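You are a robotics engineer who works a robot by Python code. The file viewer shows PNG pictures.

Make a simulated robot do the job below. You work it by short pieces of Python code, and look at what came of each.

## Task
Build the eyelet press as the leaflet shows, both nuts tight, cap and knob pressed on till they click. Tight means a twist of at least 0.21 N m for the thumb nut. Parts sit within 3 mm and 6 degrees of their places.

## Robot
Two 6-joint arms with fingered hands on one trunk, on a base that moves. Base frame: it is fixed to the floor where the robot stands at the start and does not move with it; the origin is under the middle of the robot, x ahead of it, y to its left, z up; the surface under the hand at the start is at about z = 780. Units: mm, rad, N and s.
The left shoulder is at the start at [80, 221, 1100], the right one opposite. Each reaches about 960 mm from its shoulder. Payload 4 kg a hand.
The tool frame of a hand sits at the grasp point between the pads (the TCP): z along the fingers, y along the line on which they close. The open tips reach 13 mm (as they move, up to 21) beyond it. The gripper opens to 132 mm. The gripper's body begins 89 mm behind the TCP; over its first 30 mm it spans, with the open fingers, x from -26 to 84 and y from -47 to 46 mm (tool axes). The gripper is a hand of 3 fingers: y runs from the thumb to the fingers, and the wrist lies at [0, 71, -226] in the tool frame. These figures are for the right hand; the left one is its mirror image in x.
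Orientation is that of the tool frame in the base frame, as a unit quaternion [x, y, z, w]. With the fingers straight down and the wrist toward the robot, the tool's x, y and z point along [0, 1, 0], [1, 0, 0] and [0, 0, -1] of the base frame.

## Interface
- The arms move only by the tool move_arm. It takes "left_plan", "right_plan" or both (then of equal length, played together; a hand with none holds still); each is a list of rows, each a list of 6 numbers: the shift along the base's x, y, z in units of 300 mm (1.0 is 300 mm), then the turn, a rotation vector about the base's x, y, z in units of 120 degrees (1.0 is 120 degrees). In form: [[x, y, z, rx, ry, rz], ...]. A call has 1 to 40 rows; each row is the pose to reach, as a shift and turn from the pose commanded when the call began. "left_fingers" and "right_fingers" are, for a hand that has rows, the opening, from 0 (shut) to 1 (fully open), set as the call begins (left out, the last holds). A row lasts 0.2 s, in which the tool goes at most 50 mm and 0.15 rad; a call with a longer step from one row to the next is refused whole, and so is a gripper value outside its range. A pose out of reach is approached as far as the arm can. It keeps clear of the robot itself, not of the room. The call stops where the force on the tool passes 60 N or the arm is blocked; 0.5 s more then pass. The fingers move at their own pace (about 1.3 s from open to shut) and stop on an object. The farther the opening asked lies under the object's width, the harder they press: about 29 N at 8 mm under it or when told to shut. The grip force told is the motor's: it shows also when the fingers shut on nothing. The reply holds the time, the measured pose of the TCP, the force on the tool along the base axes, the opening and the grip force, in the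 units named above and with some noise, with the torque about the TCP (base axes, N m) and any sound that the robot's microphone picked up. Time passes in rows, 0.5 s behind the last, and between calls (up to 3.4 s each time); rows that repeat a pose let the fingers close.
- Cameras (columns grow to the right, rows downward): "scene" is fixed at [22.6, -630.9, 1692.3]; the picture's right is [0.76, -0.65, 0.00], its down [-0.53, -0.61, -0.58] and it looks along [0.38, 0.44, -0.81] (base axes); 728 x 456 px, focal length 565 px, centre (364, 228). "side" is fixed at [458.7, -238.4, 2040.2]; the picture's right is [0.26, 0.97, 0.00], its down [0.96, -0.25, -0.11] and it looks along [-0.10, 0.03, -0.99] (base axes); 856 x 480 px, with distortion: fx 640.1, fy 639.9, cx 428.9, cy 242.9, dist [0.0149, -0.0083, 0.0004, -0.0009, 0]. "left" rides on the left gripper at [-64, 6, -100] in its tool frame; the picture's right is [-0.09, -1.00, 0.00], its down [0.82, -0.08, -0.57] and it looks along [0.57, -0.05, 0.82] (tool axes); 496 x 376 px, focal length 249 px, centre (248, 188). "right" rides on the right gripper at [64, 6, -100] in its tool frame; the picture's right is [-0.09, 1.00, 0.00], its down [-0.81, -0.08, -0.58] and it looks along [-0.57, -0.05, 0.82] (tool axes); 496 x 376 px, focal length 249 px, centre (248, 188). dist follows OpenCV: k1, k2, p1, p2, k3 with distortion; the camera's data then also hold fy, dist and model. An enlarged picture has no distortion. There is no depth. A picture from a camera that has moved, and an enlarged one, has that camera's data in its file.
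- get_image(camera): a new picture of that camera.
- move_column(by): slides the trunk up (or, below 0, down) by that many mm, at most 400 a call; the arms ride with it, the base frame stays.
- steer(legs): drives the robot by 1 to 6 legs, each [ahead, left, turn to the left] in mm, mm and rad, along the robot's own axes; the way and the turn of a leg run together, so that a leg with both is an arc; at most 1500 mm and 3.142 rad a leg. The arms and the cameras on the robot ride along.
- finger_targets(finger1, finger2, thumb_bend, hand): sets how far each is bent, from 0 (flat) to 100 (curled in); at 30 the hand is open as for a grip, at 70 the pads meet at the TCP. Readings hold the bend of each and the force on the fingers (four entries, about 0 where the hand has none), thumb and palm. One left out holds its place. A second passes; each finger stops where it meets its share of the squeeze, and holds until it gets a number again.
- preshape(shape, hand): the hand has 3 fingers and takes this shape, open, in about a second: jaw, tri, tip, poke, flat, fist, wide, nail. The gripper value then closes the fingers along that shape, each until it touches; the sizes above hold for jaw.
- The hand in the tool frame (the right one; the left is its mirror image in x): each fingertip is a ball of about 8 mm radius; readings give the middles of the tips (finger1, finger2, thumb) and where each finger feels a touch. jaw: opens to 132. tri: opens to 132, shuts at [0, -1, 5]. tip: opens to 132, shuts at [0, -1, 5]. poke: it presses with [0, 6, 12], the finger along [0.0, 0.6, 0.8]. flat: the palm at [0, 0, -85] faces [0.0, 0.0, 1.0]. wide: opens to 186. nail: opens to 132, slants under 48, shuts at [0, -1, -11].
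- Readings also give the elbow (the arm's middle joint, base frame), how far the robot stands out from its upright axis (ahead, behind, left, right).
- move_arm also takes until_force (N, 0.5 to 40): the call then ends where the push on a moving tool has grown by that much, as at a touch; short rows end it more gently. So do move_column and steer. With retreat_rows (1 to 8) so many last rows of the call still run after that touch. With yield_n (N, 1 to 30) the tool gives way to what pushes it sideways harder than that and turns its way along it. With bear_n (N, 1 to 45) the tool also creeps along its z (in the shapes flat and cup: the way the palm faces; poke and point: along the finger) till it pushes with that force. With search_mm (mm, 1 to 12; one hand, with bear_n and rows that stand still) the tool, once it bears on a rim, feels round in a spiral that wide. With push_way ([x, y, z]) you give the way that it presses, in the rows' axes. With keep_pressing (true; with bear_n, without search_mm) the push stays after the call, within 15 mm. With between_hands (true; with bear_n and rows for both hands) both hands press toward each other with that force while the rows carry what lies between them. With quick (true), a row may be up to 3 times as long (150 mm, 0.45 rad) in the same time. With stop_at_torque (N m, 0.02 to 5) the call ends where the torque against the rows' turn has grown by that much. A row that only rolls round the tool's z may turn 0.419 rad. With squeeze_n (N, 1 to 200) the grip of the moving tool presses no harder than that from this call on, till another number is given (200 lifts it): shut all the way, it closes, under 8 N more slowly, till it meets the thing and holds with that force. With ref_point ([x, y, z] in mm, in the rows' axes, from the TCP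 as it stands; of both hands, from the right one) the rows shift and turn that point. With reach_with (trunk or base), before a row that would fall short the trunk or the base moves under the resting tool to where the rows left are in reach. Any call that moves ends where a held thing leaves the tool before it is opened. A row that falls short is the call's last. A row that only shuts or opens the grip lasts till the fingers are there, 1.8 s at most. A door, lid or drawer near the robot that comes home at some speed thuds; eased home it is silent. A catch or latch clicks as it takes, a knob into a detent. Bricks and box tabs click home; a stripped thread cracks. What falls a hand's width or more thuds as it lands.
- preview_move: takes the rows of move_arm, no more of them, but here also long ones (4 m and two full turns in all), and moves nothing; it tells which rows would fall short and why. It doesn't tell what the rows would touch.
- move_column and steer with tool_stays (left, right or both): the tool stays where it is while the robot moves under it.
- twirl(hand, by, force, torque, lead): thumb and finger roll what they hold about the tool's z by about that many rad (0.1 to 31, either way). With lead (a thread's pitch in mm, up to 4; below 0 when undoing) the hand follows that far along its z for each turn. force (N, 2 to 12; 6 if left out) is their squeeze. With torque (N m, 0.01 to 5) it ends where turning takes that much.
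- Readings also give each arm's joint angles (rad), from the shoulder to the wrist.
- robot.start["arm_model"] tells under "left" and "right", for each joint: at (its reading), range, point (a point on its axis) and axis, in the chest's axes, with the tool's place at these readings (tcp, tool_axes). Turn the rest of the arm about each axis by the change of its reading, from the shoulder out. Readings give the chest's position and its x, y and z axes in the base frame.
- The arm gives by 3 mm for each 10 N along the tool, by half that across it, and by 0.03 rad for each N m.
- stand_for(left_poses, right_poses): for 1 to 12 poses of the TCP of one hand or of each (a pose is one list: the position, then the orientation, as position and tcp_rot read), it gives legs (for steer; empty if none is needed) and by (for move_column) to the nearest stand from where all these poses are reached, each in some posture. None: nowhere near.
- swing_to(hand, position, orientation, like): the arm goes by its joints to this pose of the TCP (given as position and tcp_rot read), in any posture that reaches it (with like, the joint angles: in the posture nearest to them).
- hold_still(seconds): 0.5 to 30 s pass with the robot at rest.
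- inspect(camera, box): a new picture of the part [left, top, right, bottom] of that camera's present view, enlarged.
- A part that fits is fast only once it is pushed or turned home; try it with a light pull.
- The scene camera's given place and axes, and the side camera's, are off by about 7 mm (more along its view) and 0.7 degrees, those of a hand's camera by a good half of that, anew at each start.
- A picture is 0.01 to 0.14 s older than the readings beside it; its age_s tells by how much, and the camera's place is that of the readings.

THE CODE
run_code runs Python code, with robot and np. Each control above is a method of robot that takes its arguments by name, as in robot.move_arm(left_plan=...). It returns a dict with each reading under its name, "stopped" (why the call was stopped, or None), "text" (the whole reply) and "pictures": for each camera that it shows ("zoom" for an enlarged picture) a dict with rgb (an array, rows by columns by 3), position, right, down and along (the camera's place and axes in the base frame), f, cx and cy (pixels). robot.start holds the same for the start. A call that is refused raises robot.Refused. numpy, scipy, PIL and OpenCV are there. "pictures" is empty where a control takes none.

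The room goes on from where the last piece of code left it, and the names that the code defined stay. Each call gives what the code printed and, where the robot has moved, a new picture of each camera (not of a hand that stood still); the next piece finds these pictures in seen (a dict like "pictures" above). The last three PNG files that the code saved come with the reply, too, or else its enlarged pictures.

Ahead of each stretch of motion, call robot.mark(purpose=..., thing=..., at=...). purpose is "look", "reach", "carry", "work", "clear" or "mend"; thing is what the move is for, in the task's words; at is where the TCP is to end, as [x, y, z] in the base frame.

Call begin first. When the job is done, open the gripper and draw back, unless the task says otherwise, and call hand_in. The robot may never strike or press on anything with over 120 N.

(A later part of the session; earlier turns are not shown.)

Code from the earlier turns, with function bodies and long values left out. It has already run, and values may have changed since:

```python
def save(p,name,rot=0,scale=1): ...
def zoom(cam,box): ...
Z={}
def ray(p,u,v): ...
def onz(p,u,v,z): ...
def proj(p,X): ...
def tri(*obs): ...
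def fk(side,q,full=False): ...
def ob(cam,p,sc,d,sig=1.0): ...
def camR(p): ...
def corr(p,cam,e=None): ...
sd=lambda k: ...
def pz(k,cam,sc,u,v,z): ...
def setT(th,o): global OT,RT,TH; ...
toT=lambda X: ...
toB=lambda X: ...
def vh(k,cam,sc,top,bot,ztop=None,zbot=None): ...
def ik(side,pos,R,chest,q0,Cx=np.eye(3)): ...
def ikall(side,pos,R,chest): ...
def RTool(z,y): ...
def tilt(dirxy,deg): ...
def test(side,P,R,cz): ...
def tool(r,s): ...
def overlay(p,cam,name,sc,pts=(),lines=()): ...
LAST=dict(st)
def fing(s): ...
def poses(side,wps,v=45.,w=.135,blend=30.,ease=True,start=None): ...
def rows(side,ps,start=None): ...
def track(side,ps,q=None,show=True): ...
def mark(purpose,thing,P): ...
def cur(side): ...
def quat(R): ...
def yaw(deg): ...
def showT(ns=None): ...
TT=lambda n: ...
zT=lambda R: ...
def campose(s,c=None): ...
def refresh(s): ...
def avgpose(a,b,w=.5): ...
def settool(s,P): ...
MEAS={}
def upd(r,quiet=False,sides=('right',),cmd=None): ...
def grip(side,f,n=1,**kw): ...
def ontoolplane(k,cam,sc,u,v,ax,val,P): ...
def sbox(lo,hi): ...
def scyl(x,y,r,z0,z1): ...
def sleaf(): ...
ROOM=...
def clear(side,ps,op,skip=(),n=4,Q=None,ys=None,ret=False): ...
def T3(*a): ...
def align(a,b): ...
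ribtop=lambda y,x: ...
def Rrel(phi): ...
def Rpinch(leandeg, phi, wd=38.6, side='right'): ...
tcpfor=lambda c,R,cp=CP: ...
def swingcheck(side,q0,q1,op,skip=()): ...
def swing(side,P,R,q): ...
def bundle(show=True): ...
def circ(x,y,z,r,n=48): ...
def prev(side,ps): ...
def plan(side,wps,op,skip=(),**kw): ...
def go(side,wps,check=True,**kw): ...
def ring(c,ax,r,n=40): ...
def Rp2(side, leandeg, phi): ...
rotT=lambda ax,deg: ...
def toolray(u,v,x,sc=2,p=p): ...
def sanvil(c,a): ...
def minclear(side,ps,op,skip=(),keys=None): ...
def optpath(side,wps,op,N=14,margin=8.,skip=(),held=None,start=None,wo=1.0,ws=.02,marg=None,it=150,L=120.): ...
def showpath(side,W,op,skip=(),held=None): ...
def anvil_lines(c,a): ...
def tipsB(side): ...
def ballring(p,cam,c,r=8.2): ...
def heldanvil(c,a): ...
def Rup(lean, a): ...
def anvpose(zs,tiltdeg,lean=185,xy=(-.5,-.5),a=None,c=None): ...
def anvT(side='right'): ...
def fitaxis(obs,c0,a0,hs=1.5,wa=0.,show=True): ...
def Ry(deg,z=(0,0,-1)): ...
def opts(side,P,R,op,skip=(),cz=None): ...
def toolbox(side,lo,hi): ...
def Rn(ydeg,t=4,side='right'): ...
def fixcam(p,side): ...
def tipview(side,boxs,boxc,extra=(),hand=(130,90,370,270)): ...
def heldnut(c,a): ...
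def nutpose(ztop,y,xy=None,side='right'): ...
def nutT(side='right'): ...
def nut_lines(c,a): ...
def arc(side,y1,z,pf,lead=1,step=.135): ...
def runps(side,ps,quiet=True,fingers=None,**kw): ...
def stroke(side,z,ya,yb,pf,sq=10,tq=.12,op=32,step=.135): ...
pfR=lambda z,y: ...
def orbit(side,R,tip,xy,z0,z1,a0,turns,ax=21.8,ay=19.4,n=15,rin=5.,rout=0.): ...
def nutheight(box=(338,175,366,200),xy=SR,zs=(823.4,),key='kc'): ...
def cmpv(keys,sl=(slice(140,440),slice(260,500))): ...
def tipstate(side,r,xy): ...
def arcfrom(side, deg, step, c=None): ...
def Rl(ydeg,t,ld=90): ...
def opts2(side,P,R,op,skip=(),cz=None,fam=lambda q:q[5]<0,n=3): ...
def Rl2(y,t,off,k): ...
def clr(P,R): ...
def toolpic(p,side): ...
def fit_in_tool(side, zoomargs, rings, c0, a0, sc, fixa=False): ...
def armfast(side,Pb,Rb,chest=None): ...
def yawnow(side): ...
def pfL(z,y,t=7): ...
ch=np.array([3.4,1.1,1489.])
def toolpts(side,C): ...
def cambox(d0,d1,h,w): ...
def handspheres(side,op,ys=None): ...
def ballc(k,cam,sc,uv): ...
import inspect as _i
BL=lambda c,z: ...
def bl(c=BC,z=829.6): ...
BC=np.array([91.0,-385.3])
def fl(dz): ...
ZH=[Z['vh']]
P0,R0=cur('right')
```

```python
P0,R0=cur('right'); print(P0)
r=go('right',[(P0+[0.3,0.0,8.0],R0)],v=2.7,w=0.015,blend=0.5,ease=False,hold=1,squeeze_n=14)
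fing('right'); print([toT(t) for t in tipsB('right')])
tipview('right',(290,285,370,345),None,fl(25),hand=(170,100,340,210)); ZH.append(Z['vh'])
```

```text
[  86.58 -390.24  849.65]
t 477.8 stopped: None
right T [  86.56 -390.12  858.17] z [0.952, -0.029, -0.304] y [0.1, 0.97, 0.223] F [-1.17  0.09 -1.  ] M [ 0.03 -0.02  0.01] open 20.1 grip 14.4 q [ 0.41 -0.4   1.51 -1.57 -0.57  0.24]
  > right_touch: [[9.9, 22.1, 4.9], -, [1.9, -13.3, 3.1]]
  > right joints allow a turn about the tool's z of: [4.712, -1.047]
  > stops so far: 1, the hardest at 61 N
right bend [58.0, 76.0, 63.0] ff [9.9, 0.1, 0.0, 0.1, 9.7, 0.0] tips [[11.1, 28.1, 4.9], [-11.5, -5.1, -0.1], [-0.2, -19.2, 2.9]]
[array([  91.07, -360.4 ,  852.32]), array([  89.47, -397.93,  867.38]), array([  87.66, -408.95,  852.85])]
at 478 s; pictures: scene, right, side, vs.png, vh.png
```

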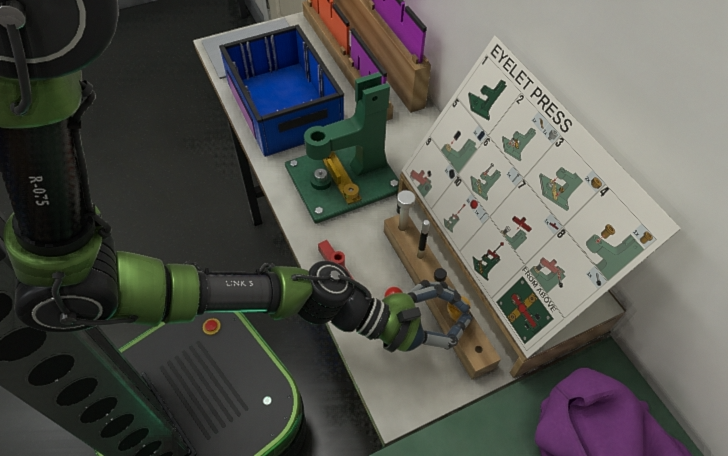

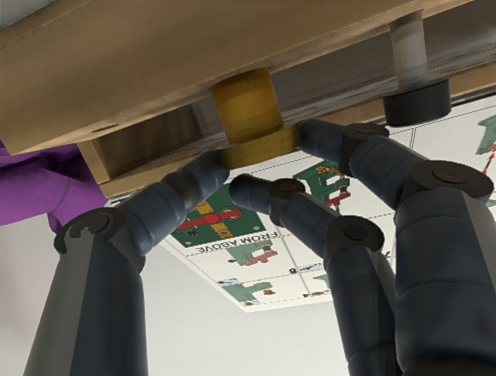

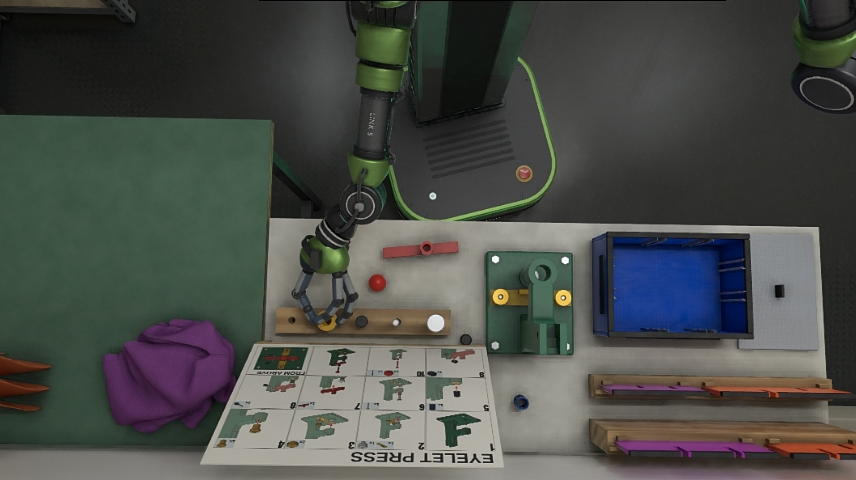

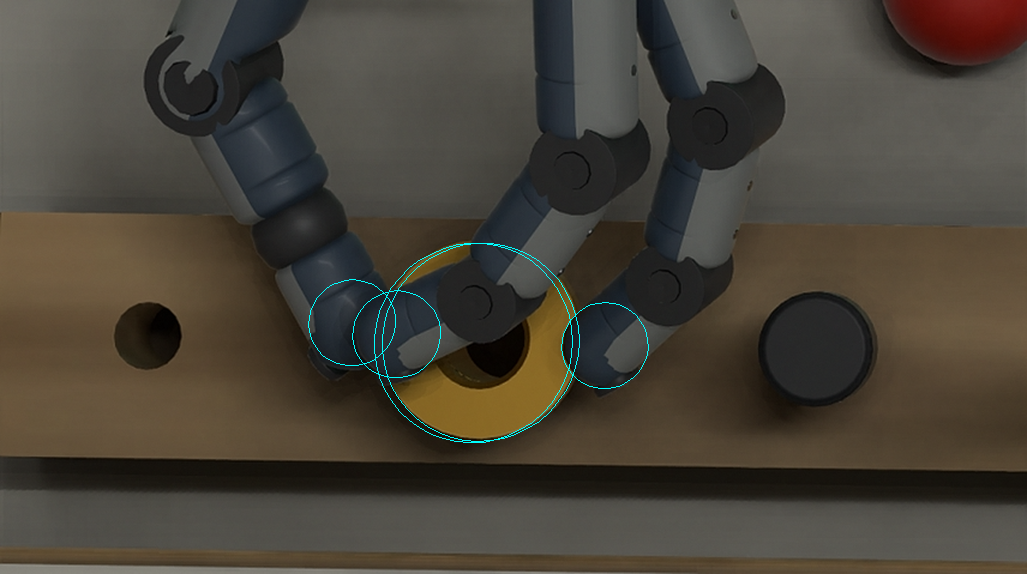

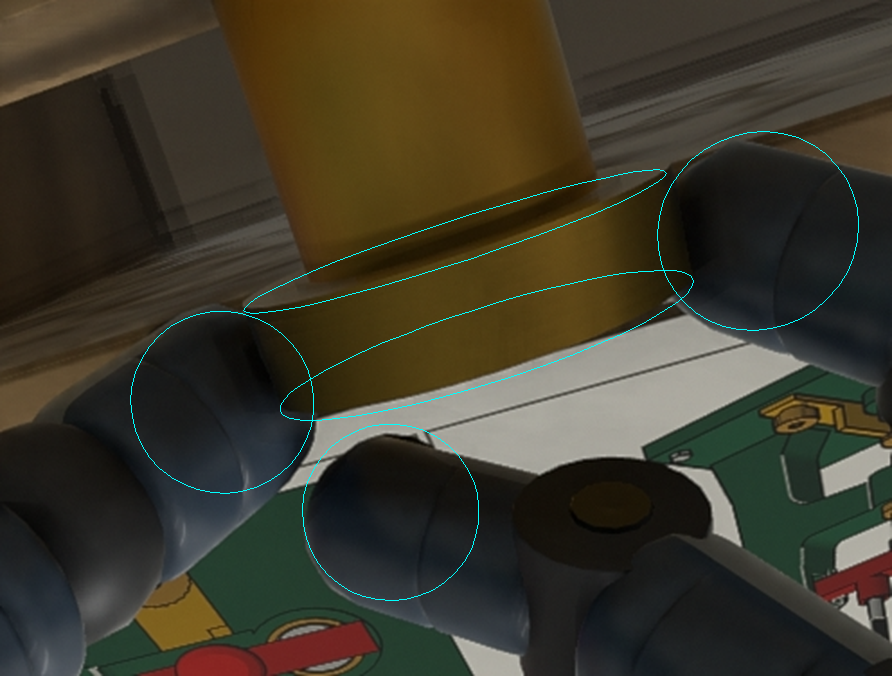

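```python
P0,R0=cur('right'); print(P0)
mark('mend','bush',P0+[0,-19,-2])
r=go('right',[(P0+[0,0,8.0],R0),(P0+[0,-19,8.0],R0),(P0+[0,-19,5.0],R0)],v=5,w=0.015,blend=3,ease=True,quiet=True)
fing('right')
r=go('right',[(P0+[0,-19,-2.0],R0)],v=2,w=0.015,blend=0.5,ease=False,until_force=3.5)
fing('right'); print([toT(t) for t in tipsB('right')])
BC=np.array([91.0,-404.3])
tipview('right',(280,285,360,345),(425,270,495,340),fl(27.5),hand=(160,50,350,210)); ZH.append(Z['vh'])
```

```text
[  86.77 -390.2   857.83]
right bend [58.0, 76.0, 63.0] ff [9.9, 0.0, 0.0, 0.0, 9.5, 0.1] tips [[11.1, 28.1, 4.9], [-12.6, -4.0, -0.1], [-0.2, -19.2, 2.9]]
t 480.8 stopped: stopped in row 3 (right hand): the force on the tool changed by as much as was asked; the commanded pose now lies on the row's line, as far along as the tool got
right T [  86.94 -407.99  862.34] z [0.952, -0.028, -0.304] y [0.1, 0.97, 0.224] F [-0.42  0.4   0.4 ] M [ 0.01  0.04 -0.01] open 20.6 grip 14.0 q [ 0.52 -0.39  1.52 -1.58 -0.48  0.2 ]
  > right_touch: [[9.8, 23.0, 5.2], -, [1.9, -13.8, 3.4]]
  > right joints allow a turn about the tool's z of: [4.712, -0.873]
  > stops so far: 1, the hardest at 61 N
  > stopped in row 3 (right hand): the force on the tool changed by as much as was asked; the commanded pose now lies on the row's line, as far along as the tool got
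right bend [58.0, 76.0, 63.0] ff [10.3, 0.0, 0.0, 0.0, 10.1, 0.0] tips [[11.1, 28.1, 4.9], [-12.6, -4.0, -0.1], [-0.2, -19.2, 2.9]]
[array([  91.21, -378.18,  856.86]), array([  90.08, -414.93,  873.15]), array([  87.84, -426.74,  857.35])]
at 481 s; pictures: scene, right, side, vs.png, vc.png, vh.png
```

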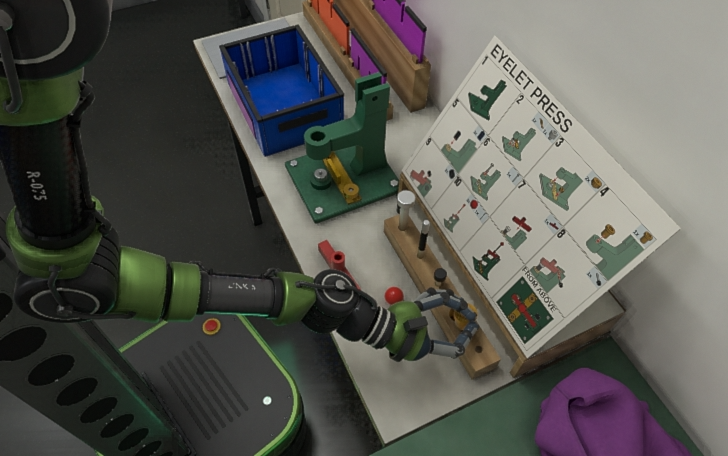

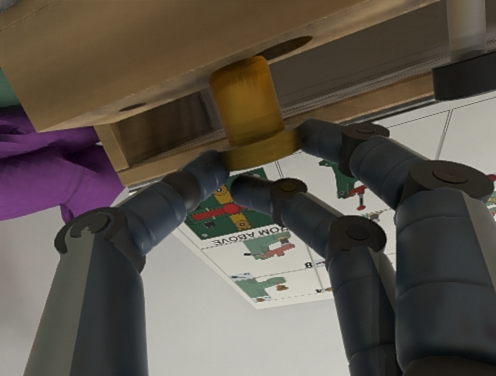

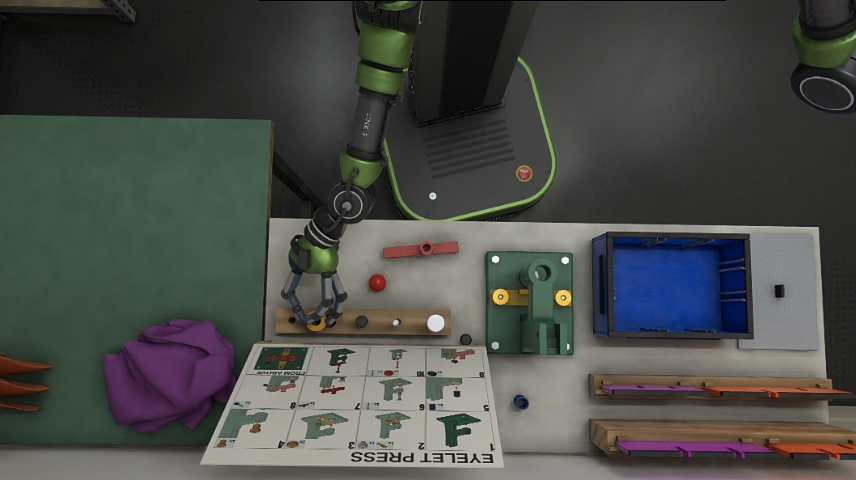

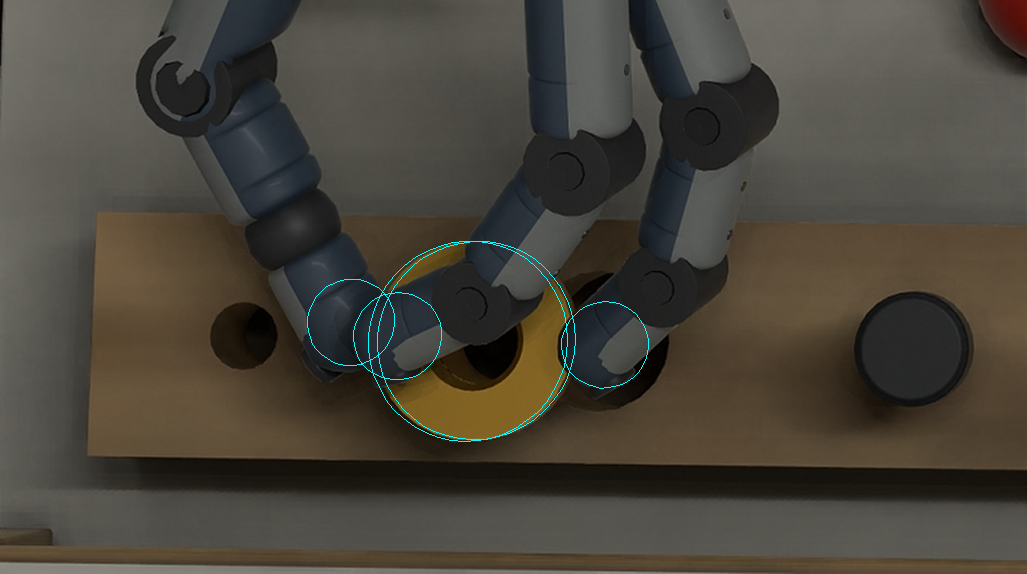

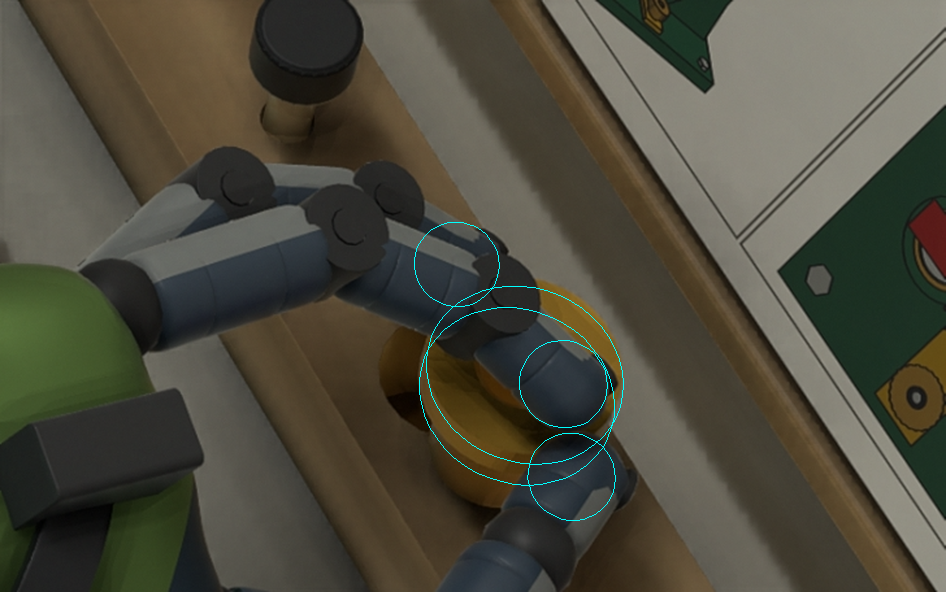

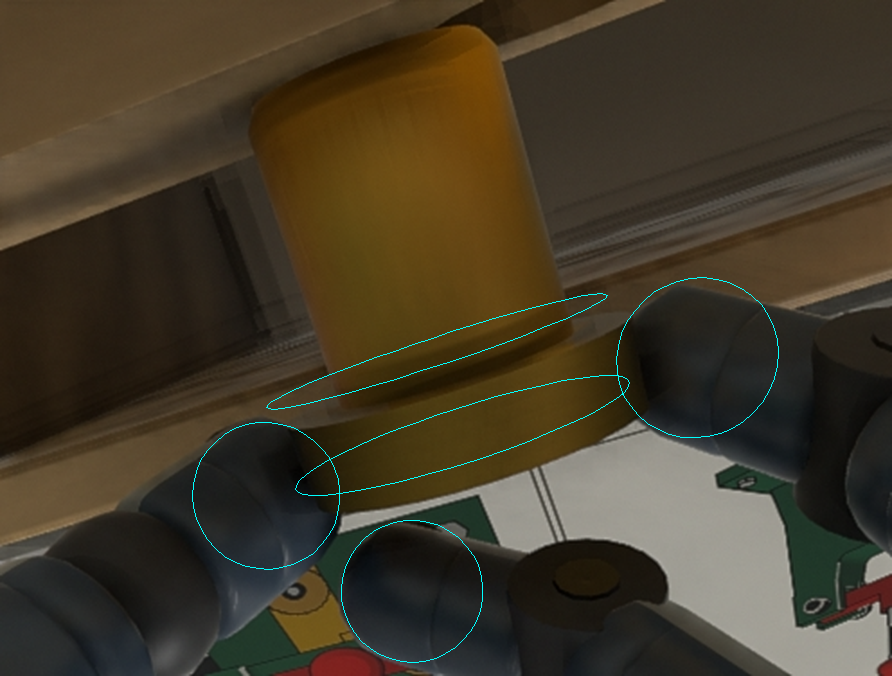

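```python
P0,R0=cur('right'); print(P0)
r=go('right',[(P0+[0,-0.5,-8.0],R0)],v=1.6,w=0.015,blend=0.5,ease=False,hold=2,until_force=18)
fing('right'); print([toT(t) for t in tipsB('right')])
tipview('right',(280,285,360,345),None,fl(29.7),hand=(160,50,350,210)); ZH.append(Z['vh'])
```

```text
[  86.94 -407.99  862.34]
t 482.6 stopped: None
right T [  87.93 -409.31  856.75] z [0.954, -0.026, -0.298] y [0.097, 0.969, 0.226] F [-1.03  1.48  4.6 ] M [ 0.03 -0.03  0.01] open 20.1 grip 13.9 q [ 0.53 -0.38  1.49 -1.63 -0.47  0.26]
  > right_mean force: [0.89, 1.67, 5.01]
  > right_touch: [[10.5, 22.9, 5.4], [-5.9, -6.6, 7.2], [1.9, -13.9, 3.8]]
  > right joints allow a turn about the tool's z of: [4.712, -0.873]
  > stops so far: 1, the hardest at 61 N
right bend [58.0, 76.0, 63.0] ff [11.4, 0.8, 0.1, 0.0, 9.4, 0.0] tips [[11.1, 28.1, 4.9], [-12.6, -4.0, -0.1], [-0.2, -19.2, 2.9]]
[array([  91.56, -378.96,  849.73]), array([  90.4 , -415.72,  865.99]), array([  88.21, -427.52,  850.18])]
at 483 s; pictures: scene, right, side, vs.png, vh.png
```

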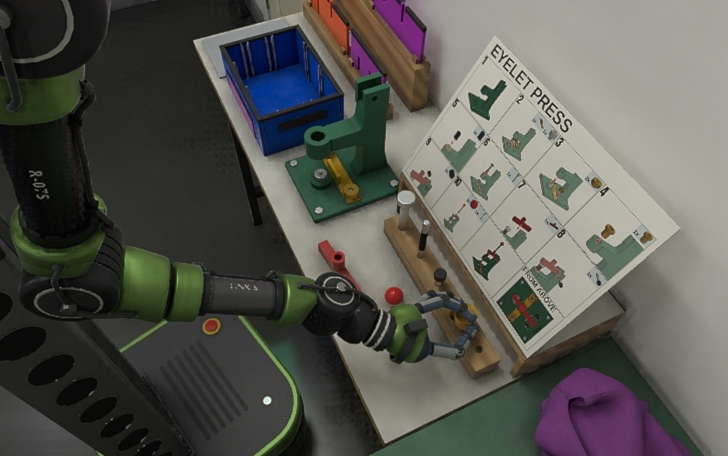

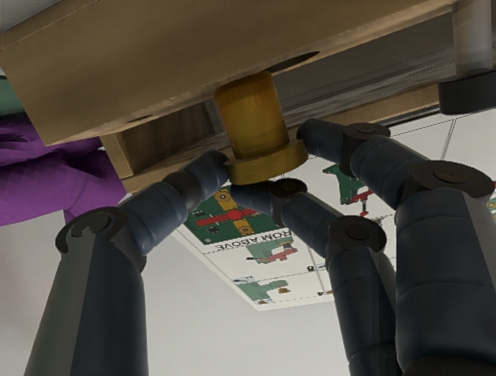

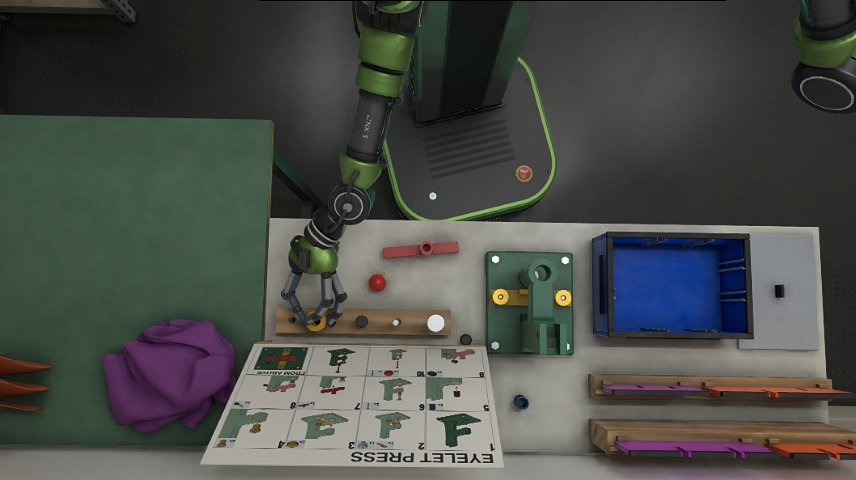

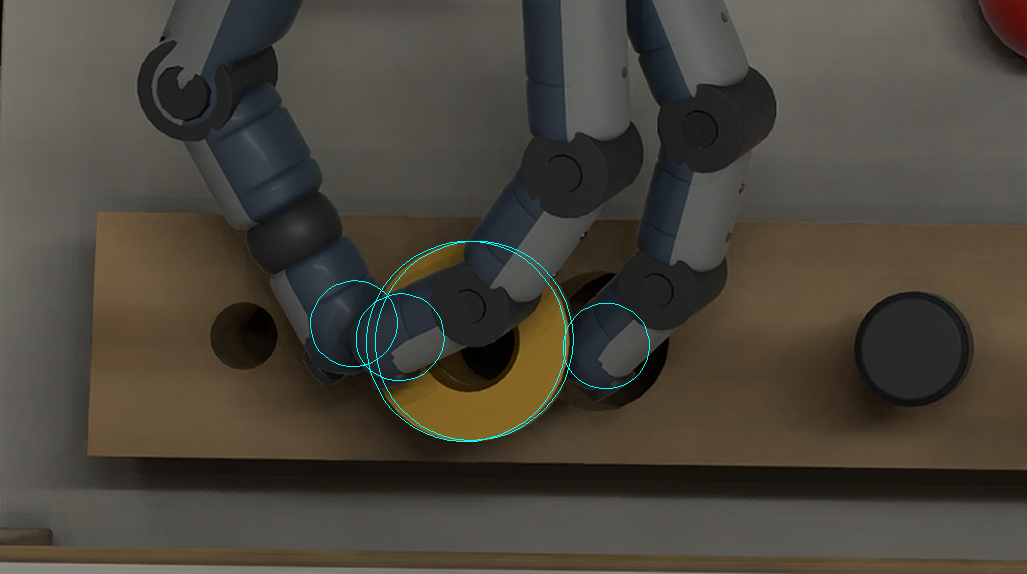

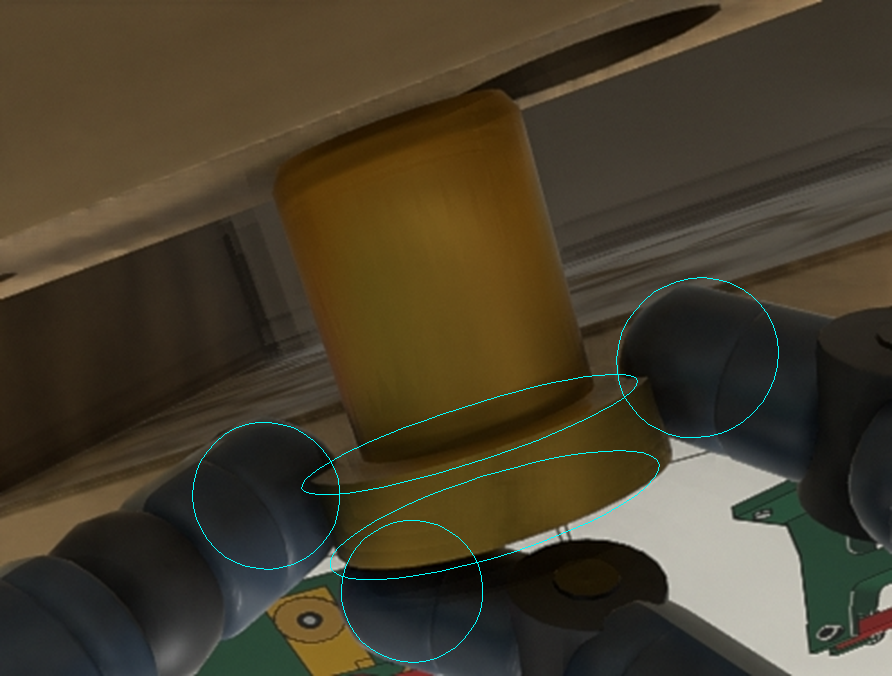

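```python
Pm,Rm=MEAS['right']; Pl,Rl=tool(LAST,'right'); Pm=(Pm+Pl)/2
Rm=Rl
bush_bot=Rm.T@(toB([91.0,-404.4,820.3])-Pm); bush_ax=Rm.T@np.array([0,0,1.]); print(bush_bot,bush_ax)
ROOM.pop('bush',None)
P0,R0=cur('right')
def Rlean(R,d): return rotT([0,0,1],d)@R
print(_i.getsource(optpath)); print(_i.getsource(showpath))
for d in (8,15,22):
    R=Rlean(R0,d); P=tcpfor([0,0,940],R,bush_bot)
    print(d,P,opts2('right',P,R,38))
```

```text
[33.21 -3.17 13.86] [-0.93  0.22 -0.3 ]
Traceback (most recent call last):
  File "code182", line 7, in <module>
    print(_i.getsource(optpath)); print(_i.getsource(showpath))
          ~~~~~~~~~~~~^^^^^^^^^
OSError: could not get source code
at 483 s; pictures: none, as the robot has not moved
```

```python
for d in (0,8,15,22):
    R=Rlean(R0,d); P=tcpfor([0,0,940],R,bush_bot)
    print(d,P,opts2('right',P,R,38))
Rh=Rlean(R0,15); Ph=tcpfor([0,0,942],Rh,bush_bot)
wps=[(P0+[0,0,25],R0),(np.array([55,-400,930.]),Rlean(R0,2)),(np.array([5,-300,985.]),Rlean(R0,6)),(np.array([-8,-90,995.]),Rlean(R0,13)),(Ph+[0,0,12],Rh),(Ph,Rh)]
ps=plan('right',wps,38,v=30,w=.08,blend=25)
bb=np.array([toT(p+R@bush_bot) for p,R in ps]); print(bb.round(0))
for k,f in ROOM.items():
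    d=min(f(bb+[0,0,6]).min()-14,f(bb+[0,0,34]).min()-19)
    if d<25: print(k,round(d,1))
```

```text
0 [ -3.39  -4.64 975.66] ('no ik', [('head', 29.5, 'thtip'), ('arm', 34.0, 'f1tip'), ('col', 61.9, 'nail')])
8 [ -2.71  -5.07 975.66] ([-1.06, -0.1, 1.63, -1.14, -1.91, 0.17], [('head', 29.5, 'thtip'), ('arm', 32.7, 'nail'), ('col', 65.0, 'nail')])
15 [ -2.08  -5.36 975.66] ([-1.05, -0.17, 1.7, -1.16, -1.79, 0.12], [('head', 29.5, 'thtip'), ('arm', 31.8, 'nail'), ('col', 61.1, 'nail')])
22 [ -1.41  -5.57 975.66] ([-1.03, -0.24, 1.76, -1.18, -1.65, 0.07], [('head', 29.5, 'thtip'), ('arm', 31.1, 'nail'), ('col', 56.8, 'nail')])
19 rows, max err 0.0 qmin [-1.05 -0.73  1.54 -1.56 -1.8  -0.14] qmax [ 0.55 -0.18  2.06 -1.16 -0.44  0.17] qend [-1.05 -0.18  1.71 -1.16 -1.79  0.11] max dq 0.24
clear: [('leaf', (27.9, 'nail', 0)), ('pin', (30.4, 'f1', 0)), ('head', (31.5, 'thtip', 18)), ('rack', (32.0, 'nail', 0)), ('arm', (33.7, 'nail', 18)), ('table', (40.2, 'cam', 0))]
preview: right hand would fall short: row 2, 3, 4, 5, 6, 7, 8, 9, 10, 11, 12, 13, 14, 15, 16, 17, 18, 19 (row 2: the arm would meet the robot's body; short by 18.0 mm and 0.0 rad; another posture of the arm reaches the last pose; with reach_with the robot looks for a place from which the rows are in reach)
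[[  91. -404.  833.]
 [  82. -402.  857.]
 [  67. -397.  881.]
 [  52. -382.  901.]
 [  40. -359.  914.]
 [  28. -335.  927.]
 [  16. -312.  940.]
 [   8. -285.  949.]
 [   5. -256.  951.]
 [   3. -227.  953.]
 [   2. -198.  954.]
 [  -0. -169.  955.]
 [  -2. -140.  957.]
 [  -4. -111.  958.]
 [  -5.  -82.  959.]
 [  -4.  -52.  957.]
 [  -2.  -23.  955.]
 [  -0.   -3.  951.]
 [   0.   -0.  942.]]
head 3.0
arm 9.4
leaf 21.2
rack 4.4
at 483 s; pictures: scene, side
```

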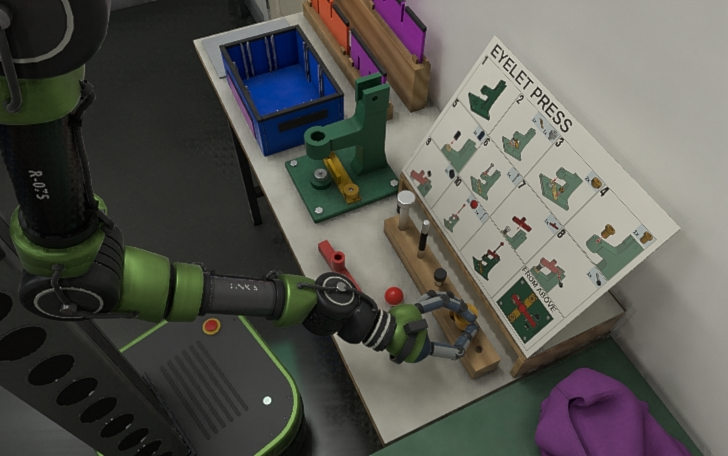

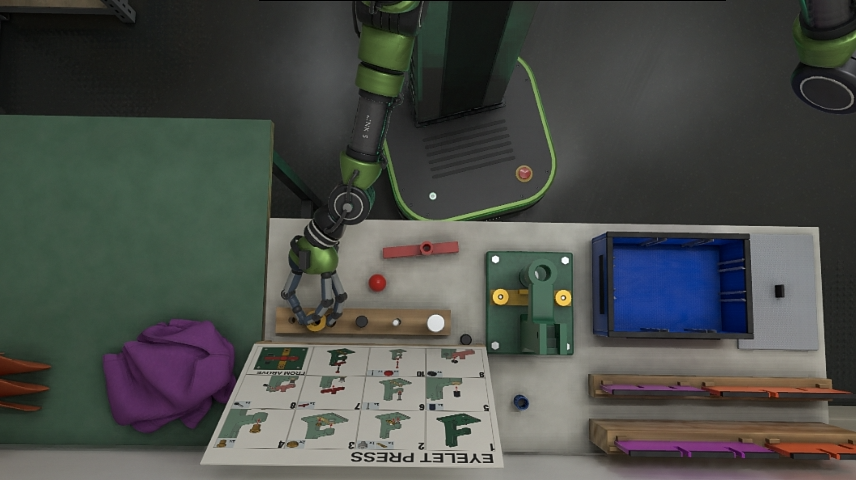

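```python
import dis
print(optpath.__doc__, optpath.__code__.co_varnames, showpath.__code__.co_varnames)
ins=[i for i in dis.get_instructions(optpath)]
s=' '.join(str(i.argval) for i in ins if i.opname.startswith(('LOAD','STORE')) and not hasattr(i.argval,'co_code'))
print(s[:1500])
print(ch, LAST['chest position'])
```

```text
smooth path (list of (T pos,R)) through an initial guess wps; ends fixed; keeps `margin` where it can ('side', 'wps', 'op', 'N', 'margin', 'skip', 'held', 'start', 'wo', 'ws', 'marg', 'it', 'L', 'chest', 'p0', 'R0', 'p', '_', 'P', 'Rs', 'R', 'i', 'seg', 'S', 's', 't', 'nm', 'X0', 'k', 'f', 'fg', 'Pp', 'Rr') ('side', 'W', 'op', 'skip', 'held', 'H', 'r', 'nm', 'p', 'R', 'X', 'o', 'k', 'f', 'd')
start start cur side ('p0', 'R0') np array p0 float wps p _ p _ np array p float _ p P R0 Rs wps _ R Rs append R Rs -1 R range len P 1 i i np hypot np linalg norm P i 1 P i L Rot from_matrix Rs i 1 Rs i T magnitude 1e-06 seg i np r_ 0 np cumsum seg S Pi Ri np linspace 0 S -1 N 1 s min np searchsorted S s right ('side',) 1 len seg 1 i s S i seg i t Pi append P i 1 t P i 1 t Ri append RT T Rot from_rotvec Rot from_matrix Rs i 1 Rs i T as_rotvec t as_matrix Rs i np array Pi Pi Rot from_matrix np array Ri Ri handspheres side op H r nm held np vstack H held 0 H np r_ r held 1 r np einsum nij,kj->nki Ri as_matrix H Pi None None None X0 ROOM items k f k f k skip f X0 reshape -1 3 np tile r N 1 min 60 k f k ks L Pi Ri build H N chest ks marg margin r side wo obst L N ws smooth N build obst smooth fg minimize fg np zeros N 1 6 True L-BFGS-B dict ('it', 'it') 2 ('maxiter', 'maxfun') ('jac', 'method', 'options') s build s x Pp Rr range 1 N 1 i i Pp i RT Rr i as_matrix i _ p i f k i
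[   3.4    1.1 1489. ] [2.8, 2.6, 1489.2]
at 483 s; pictures: none, as the robot has not moved
```

```python
HB=(np.array([bush_bot+bush_ax*h for h in (10,20,33)]),np.array([16,14,20.]))
for cz in (1489,1585):
  for d in (-20,0,15):
    print('cz',cz,'d',d)
    for Y,X,z in ((-400,110,930),(-320,125,975),(-250,130,980),(-180,120,980),(-120,80,980),(-70,30,980),(0,0,976),(0,0,940)):
        o=opts2('right',np.array([X,Y,z],float),Rlean(R0,d),38,cz=cz,n=1); print('   ',X,Y,z,o)
```

```text
cz 1489 d -20
    110 -400 930 ([0.14, -0.33, 1.69, -1.24, -1.19, 0.06], [('leaf', 25.8, 'nail')])
    125 -320 975 ([-0.14, -0.26, 1.77, -1.19, -1.51, 0.02], [('leaf', 35.6, 'nail')])
    130 -250 980 ([-0.34, -0.16, 1.7, -1.18, -1.7, 0.07], [('leaf', 33.8, 'nail')])
    120 -180 980 ([-0.52, -0.07, 1.6, -1.16, -1.87, 0.14], [('leaf', 42.4, 'nail')])
    80 -120 980 ('no ik', [('head', 26.0, 'cam')])
    30 -70 980 ('no ik', [('col', 32.5, 'nail')])
    0 0 976 ('no ik', [('head', 29.4, 'thtip')])
    0 0 940 ('no ik', [('head', -6.1, 'thtip')])
cz 1489 d 0
    110 -400 930 ([0.45, -0.42, 1.75, -1.23, -0.58, -0.18], [('leaf', 35.1, 'nail')])
    125 -320 975 ([0.07, -0.41, 1.88, -1.17, -0.98, -0.17], [('leaf', 44.9, 'nail')])
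    130 -250 980 ([-0.21, -0.34, 1.85, -1.19, -1.24, -0.09], [('leaf', 43.1, 'nail')])
    120 -180 980 ([-0.45, -0.26, 1.78, -1.19, -1.47, -0.02], [('rod', 48.4, 'th')])
    80 -120 980 ([-0.69, -0.21, 1.74, -1.18, -1.7, 0.07], [('fork', 49.8, 'f1')])
    30 -70 980 ([-0.91, -0.16, 1.7, -1.15, -1.9, 0.15], [('col', 37.6, 'nail')])
    0 0 976 ('no ik', [('head', 29.4, 'thtip')])
    0 0 940 ([-1.06, 0.02, 1.4, -1.07, -1.98, 0.34], [('head', -6.1, 'thtip')])
cz 1489 d 15
    110 -400 930 ([0.72, -0.41, 1.74, -0.32, -0.16, -1.26], [('leaf', 29.7, 'nail')])
    125 -320 975 ([0.33, -0.45, 1.91, -0.96, -0.51, -0.52], [('leaf', 39.5, 'nail')])
    130 -250 980 ([0.0, -0.42, 1.91, -1.12, -0.81, -0.28], [('leaf', 37.7, 'nail')])
    120 -180 980 ([-0.3, -0.37, 1.87, -1.17, -1.09, -0.15], [('rod', 46.0, 'th')])
    80 -120 980 ([-0.6, -0.35, 1.85, -1.19, -1.36, -0.04], [('ramhead', 53.4, 'th')])
    30 -70 980 ([-0.87, -0.31, 1.82, -1.18, -1.62, 0.05], [('arm', 39.5, 'nail')])
    0 0 976 ([-1.05, -0.16, 1.68, -1.16, -1.79, 0.12], [('head', 29.4, 'thtip')])
    0 0 940 ([-1.05, -0.14, 1.56, -1.14, -1.75, 0.21], [('head', -6.1, 'thtip')])
cz 1585 d -20
    110 -400 930 ([0.14, -0.21, 1.28, -1.36, -1.12, 0.36], [('leaf', 25.8, 'nail')])
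    125 -320 975 ([-0.14, -0.18, 1.41, -1.22, -1.41, 0.28], [('leaf', 35.6, 'nail')])
    130 -250 980 ([-0.34, -0.09, 1.33, -1.16, -1.59, 0.33], [('leaf', 33.8, 'nail')])
    120 -180 980 ([-0.52, 0.01, 1.22, -1.09, -1.74, 0.41], [('leaf', 42.4, 'nail')])
    80 -120 980 ([-0.71, 0.07, 1.15, -1.0, -1.89, 0.51], [('head', 26.0, 'cam')])
    30 -70 980 ('no ik', [('col', 32.5, 'nail')])
    0 0 976 ('no ik', [('head', 29.4, 'thtip')])
    0 0 940 ([-1.01, 0.52, 0.32, -0.71, -1.83, 0.99], [('head', -6.1, 'thtip')])
cz 1585 d 0
    110 -400 930 ([0.45, -0.3, 1.35, -1.67, -0.55, 0.34], [('leaf', 35.1, 'nail')])
    125 -320 975 ([0.07, -0.33, 1.52, -1.36, -0.9, 0.15], [('leaf', 44.9, 'nail')])
    130 -250 980 ([-0.21, -0.26, 1.49, -1.29, -1.15, 0.19], [('leaf', 43.1, 'nail')])
    120 -180 980 ([-0.45, -0.18, 1.42, -1.23, -1.37, 0.25], [('rod', 48.4, 'th')])
    80 -120 980 ([-0.69, -0.14, 1.38, -1.16, -1.59, 0.33], [('fork', 49.8, 'f1')])
    30 -70 980 ([-0.91, -0.08, 1.33, -1.08, -1.78, 0.42], [('col', 37.6, 'nail')])
    0 0 976 ([-1.06, 0.08, 1.13, -1.0, -1.88, 0.53], [('head', 29.4, 'thtip')])
    0 0 940 ([-1.06, 0.15, 0.92, -0.97, -1.8, 0.65], [('head', -6.1, 'thtip')])
cz 1585 d 15
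    110 -400 930 ([0.72, -0.28, 1.34, -2.78, -0.14, 1.2], [('leaf', 29.7, 'nail')])
    125 -320 975 ([0.33, -0.36, 1.55, -1.48, -0.41, 0.05], [('leaf', 39.5, 'nail')])
    130 -250 980 ([0.0, -0.34, 1.55, -1.39, -0.72, 0.09], [('leaf', 37.7, 'nail')])
    120 -180 980 ([-0.3, -0.29, 1.52, -1.33, -1.0, 0.15], [('rod', 46.0, 'th')])
    80 -120 980 ([-0.6, -0.27, 1.5, -1.26, -1.27, 0.23], [('ramhead', 53.4, 'th')])
    30 -70 980 ([-0.87, -0.23, 1.47, -1.18, -1.51, 0.31], [('arm', 39.5, 'nail')])
    0 0 976 ([-1.05, -0.08, 1.31, -1.12, -1.67, 0.38], [('head', 29.4, 'thtip')])
    0 0 940 ([-1.05, -0.03, 1.14, -1.11, -1.61, 0.49], [('head', -6.1, 'thtip')])
at 483 s; pictures: none, as the robot has not moved
```

```python
P0,R0=cur('right')
Rh=Rlean(R0,17); Ph=tcpfor([0,0,939],Rh,bush_bot)
wps=[(P0+[4,0,22],Rlean(R0,-3)),(np.array([110,-398,932.]),Rlean(R0,-8)),(np.array([122,-335,974.]),Rlean(R0,-7)),(np.array([120,-250,983.]),Rlean(R0,0)),(np.array([98,-170,985.]),Rlean(R0,7)),(np.array([40,-80,987.]),Rlean(R0,15)),(Ph+[0,0,10],Rh),(Ph,Rh)]
ps=plan('right',wps,38,v=28,w=.08,blend=18)
bb=np.array([toT(p+R@bush_bot) for p,R in ps]); print(bb.round(0).tolist())
for k,f in ROOM.items():
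    d=min(f(bb+[0,0,6]).min()-14,f(bb+[0,0,34]).min()-19)
    if d<25: print(k,round(d,1))
```

```text
21 rows, max err 0.0 qmin [-1.04 -0.4   1.53 -1.53 -1.75 -0.1 ] qmax [ 0.48 -0.2   1.87 -1.17 -0.53  0.17] qend [-1.04 -0.2   1.71 -1.17 -1.75  0.11] max dq 0.14
clear: [('leaf', (24.7, 'nail', 0)), ('head', (28.5, 'thtip', 20)), ('pin', (28.9, 'f1', 0)), ('arm', (30.7, 'nail', 20)), ('rack', (30.8, 'nail', 0)), ('table', (39.0, 'cam', 0))]
preview: right hand would fall short: row 3, 4, 5, 6, 7, 8, 9, 10, 11, 12, 13, 14, 15, 16, 17, 18, 19, 20, 21 (row 3: the arm would meet the robot's body; short by 8.0 mm and 0.017 rad; another posture of the arm reaches the last pose; with reach_with the robot looks for a place from which the rows are in reach)
[[93.0, -404.0, 831.0], [100.0, -402.0, 855.0], [108.0, -397.0, 880.0], [116.0, -385.0, 902.0], [120.0, -363.0, 917.0], [124.0, -341.0, 931.0], [125.0, -315.0, 940.0], [125.0, -288.0, 943.0], [124.0, -262.0, 946.0], [120.0, -235.0, 948.0], [113.0, -209.0, 948.0], [106.0, -183.0, 949.0], [96.0, -158.0, 949.0], [81.0, -135.0, 950.0], [66.0, -112.0, 951.0], [52.0, -89.0, 951.0], [38.0, -66.0, 951.0], [24.0, -43.0, 950.0], [11.0, -20.0, 950.0], [2.0, -3.0, 947.0], [-0.0, -0.0, 939.0]]
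head 0.0
arm 7.2
leaf 16.8
rack 3.2
rod 23.7
at 483 s; pictures: scene, side
```

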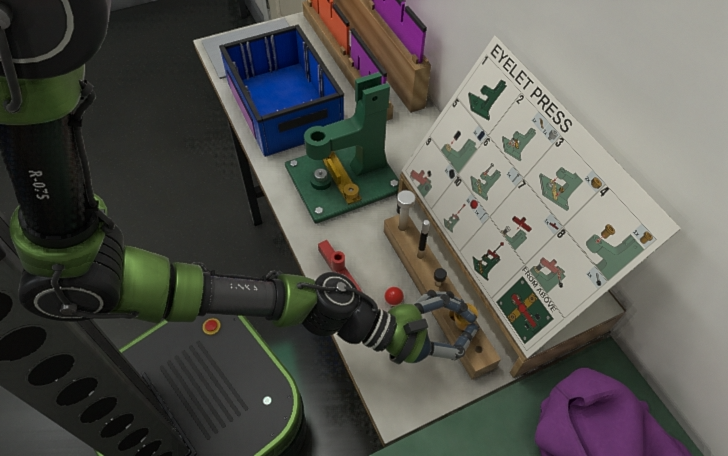

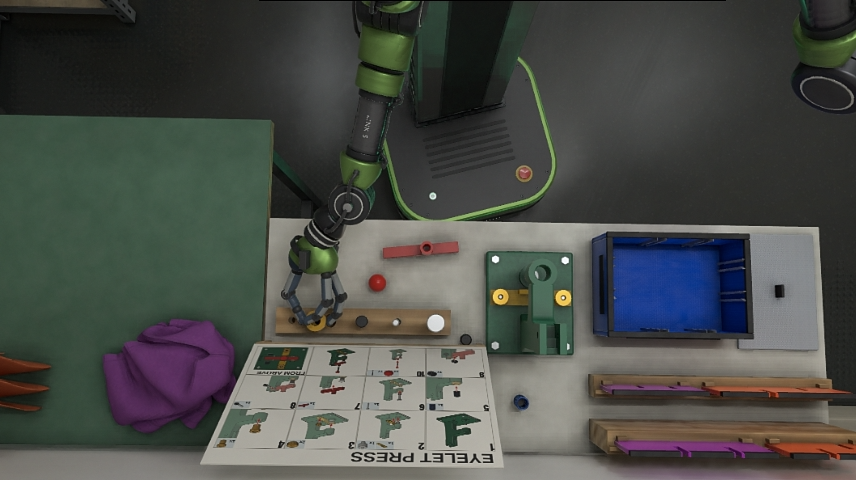

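```python
for dd in (-13,-18):
    wps=[(P0+[5,0,22],Rlean(R0,dd*.5)),(np.array([112,-398,932.]),Rlean(R0,dd)),(np.array([124,-335,974.]),Rlean(R0,dd)),(np.array([122,-250,983.]),Rlean(R0,dd*.5)),(np.array([100,-170,985.]),Rlean(R0,2)),(np.array([42,-80,987.]),Rlean(R0,12)),(Ph+[0,0,10],Rh),(Ph,Rh)]
    ps=plan('right',wps,38,v=28,w=.08,blend=18)
```

```text
21 rows, max err 0.0 qmin [-1.04 -0.38  1.51 -1.55 -1.75 -0.05] qmax [ 0.48 -0.2   1.84 -1.17 -0.55  0.2 ] qend [-1.04 -0.2   1.71 -1.17 -1.75  0.11] max dq 0.15
clear: [('leaf', (21.5, 'nail', 1)), ('rack', (25.8, 'nail', 0)), ('pin', (27.8, 'f1', 0)), ('head', (28.5, 'thtip', 20)), ('arm', (30.7, 'nail', 20)), ('table', (34.0, 'cam', 0))]
preview: every row is in reach
22 rows, max err 0.0 qmin [-1.04 -0.38  1.5  -1.56 -1.75 -0.02] qmax [ 0.48 -0.2   1.84 -1.17 -0.55  0.22] qend [-1.04 -0.2   1.71 -1.17 -1.75  0.11] max dq 0.17
clear: [('leaf', (20.5, 'nail', 2)), ('rack', (23.8, 'nail', 0)), ('pin', (27.7, 'f1', 0)), ('head', (28.5, 'thtip', 21)), ('arm', (30.7, 'nail', 21)), ('table', (32.0, 'cam', 0))]
preview: every row is in reach
at 483 s; pictures: scene, side
```

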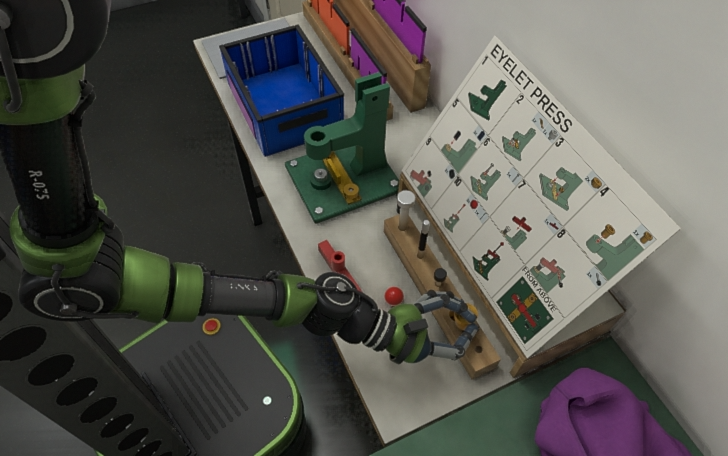

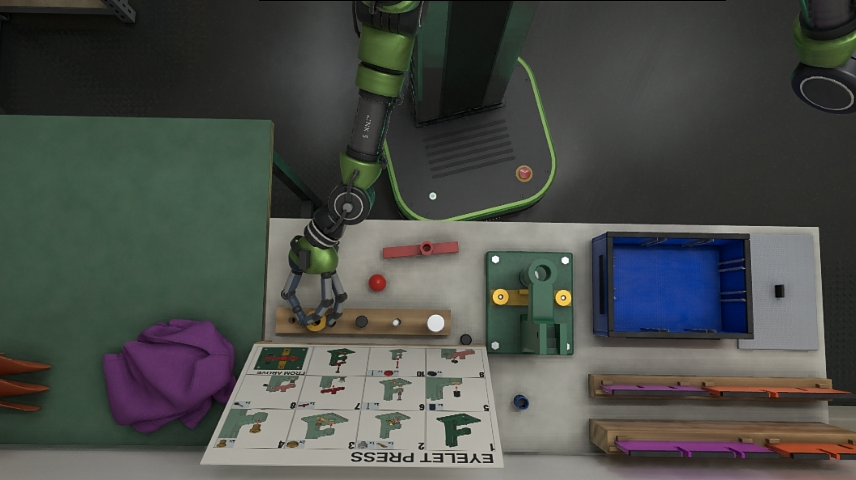

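```python
mark('carry','bush',Ph)
dd=-15
r=go('right',[(P0+[1,0.5,10],Rlean(R0,-1))],v=4,w=.02,blend=1,ease=False,hold=0,squeeze_n=16)
fing('right')
ff=LAST['right_finger forces']
if ff[0]>3.5 and ff[4]>3.5 and LAST['right_fingertips'][0][1]>22:
    wps=[(P0+[6,0,26],Rlean(R0,dd*.5)),(np.array([112,-398,932.]),Rlean(R0,dd)),(np.array([124,-335,974.]),Rlean(R0,dd)),(np.array([122,-250,983.]),Rlean(R0,dd*.5)),(np.array([100,-170,985.]),Rlean(R0,2)),(np.array([42,-80,987.]),Rlean(R0,12)),(Ph+[0,0,10],Rh),(Ph,Rh)]
    r=go('right',wps,v=26,w=.08,blend=18,hold=1)
    fing('right')
def bushlines(side='right'):
    P,R=tool(LAST,side); b=toT(P+R@bush_bot); a=RT.T@R@bush_ax
    return [ring(b+a*2,a,12.75),ring(b+a*29.7,a,19),ring(b+a*39,a,19)]
HL=[circ(0,0,931,25),circ(0,0,931,14.5)]
print(pz if False else '')
tipview('right',(500,235,580,305),(280,85,360,160),bushlines()+HL,hand=(150,10,370,210))
```

```text
t 483.8 stopped: None
right T [  89.2  -410.37  865.35] z [0.951, -0.041, -0.307] y [0.114, 0.968, 0.224] F [ 0.18 -0.26 -2.1 ] M [ 0.01 -0.02  0.  ] open 19.4 grip 16.0 q [ 0.51 -0.39  1.53 -1.55 -0.5   0.17]
  > right_touch: [[9.9, 22.3, 5.0], -, [1.8, -13.3, 3.8]]
  > right joints allow a turn about the tool's z of: [4.712, -0.873]
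  > stops so far: 1, the hardest at 61 N
right bend [58.0, 77.0, 63.0] ff [11.6, 0.0, 0.0, 0.0, 11.5, 0.1] tips [[11.1, 28.1, 4.9], [-11.5, -5.4, -0.9], [-0.2, -19.2, 2.9]]
t 488.9 stopped: None
right T [ -2.33  -3.32 973.23] z [0.919, 0.251, -0.304] y [-0.187, 0.956, 0.226] F [-0.82 -0.02 -2.  ] M [-0.01  0.02  0.03] open 19.4 grip 16.2 q [-1.05 -0.19  1.71 -1.17 -1.76  0.11]
  > right_touch: [[9.4, 23.4, 4.8], -, [1.2, -13.5, 4.0]]
  > right joints allow a turn about the tool's z of: [5.934, -3.491]
  > stops so far: 1, the hardest at 61 N
right bend [58.0, 77.0, 63.0] ff [11.6, 0.0, 0.1, 0.0, 11.7, 0.1] tips [[11.1, 28.1, 4.9], [-11.5, -5.4, -0.9], [-0.2, -19.2, 2.9]]
at 489 s; pictures: scene, right, side, vs.png, vc.png, vh.png
```

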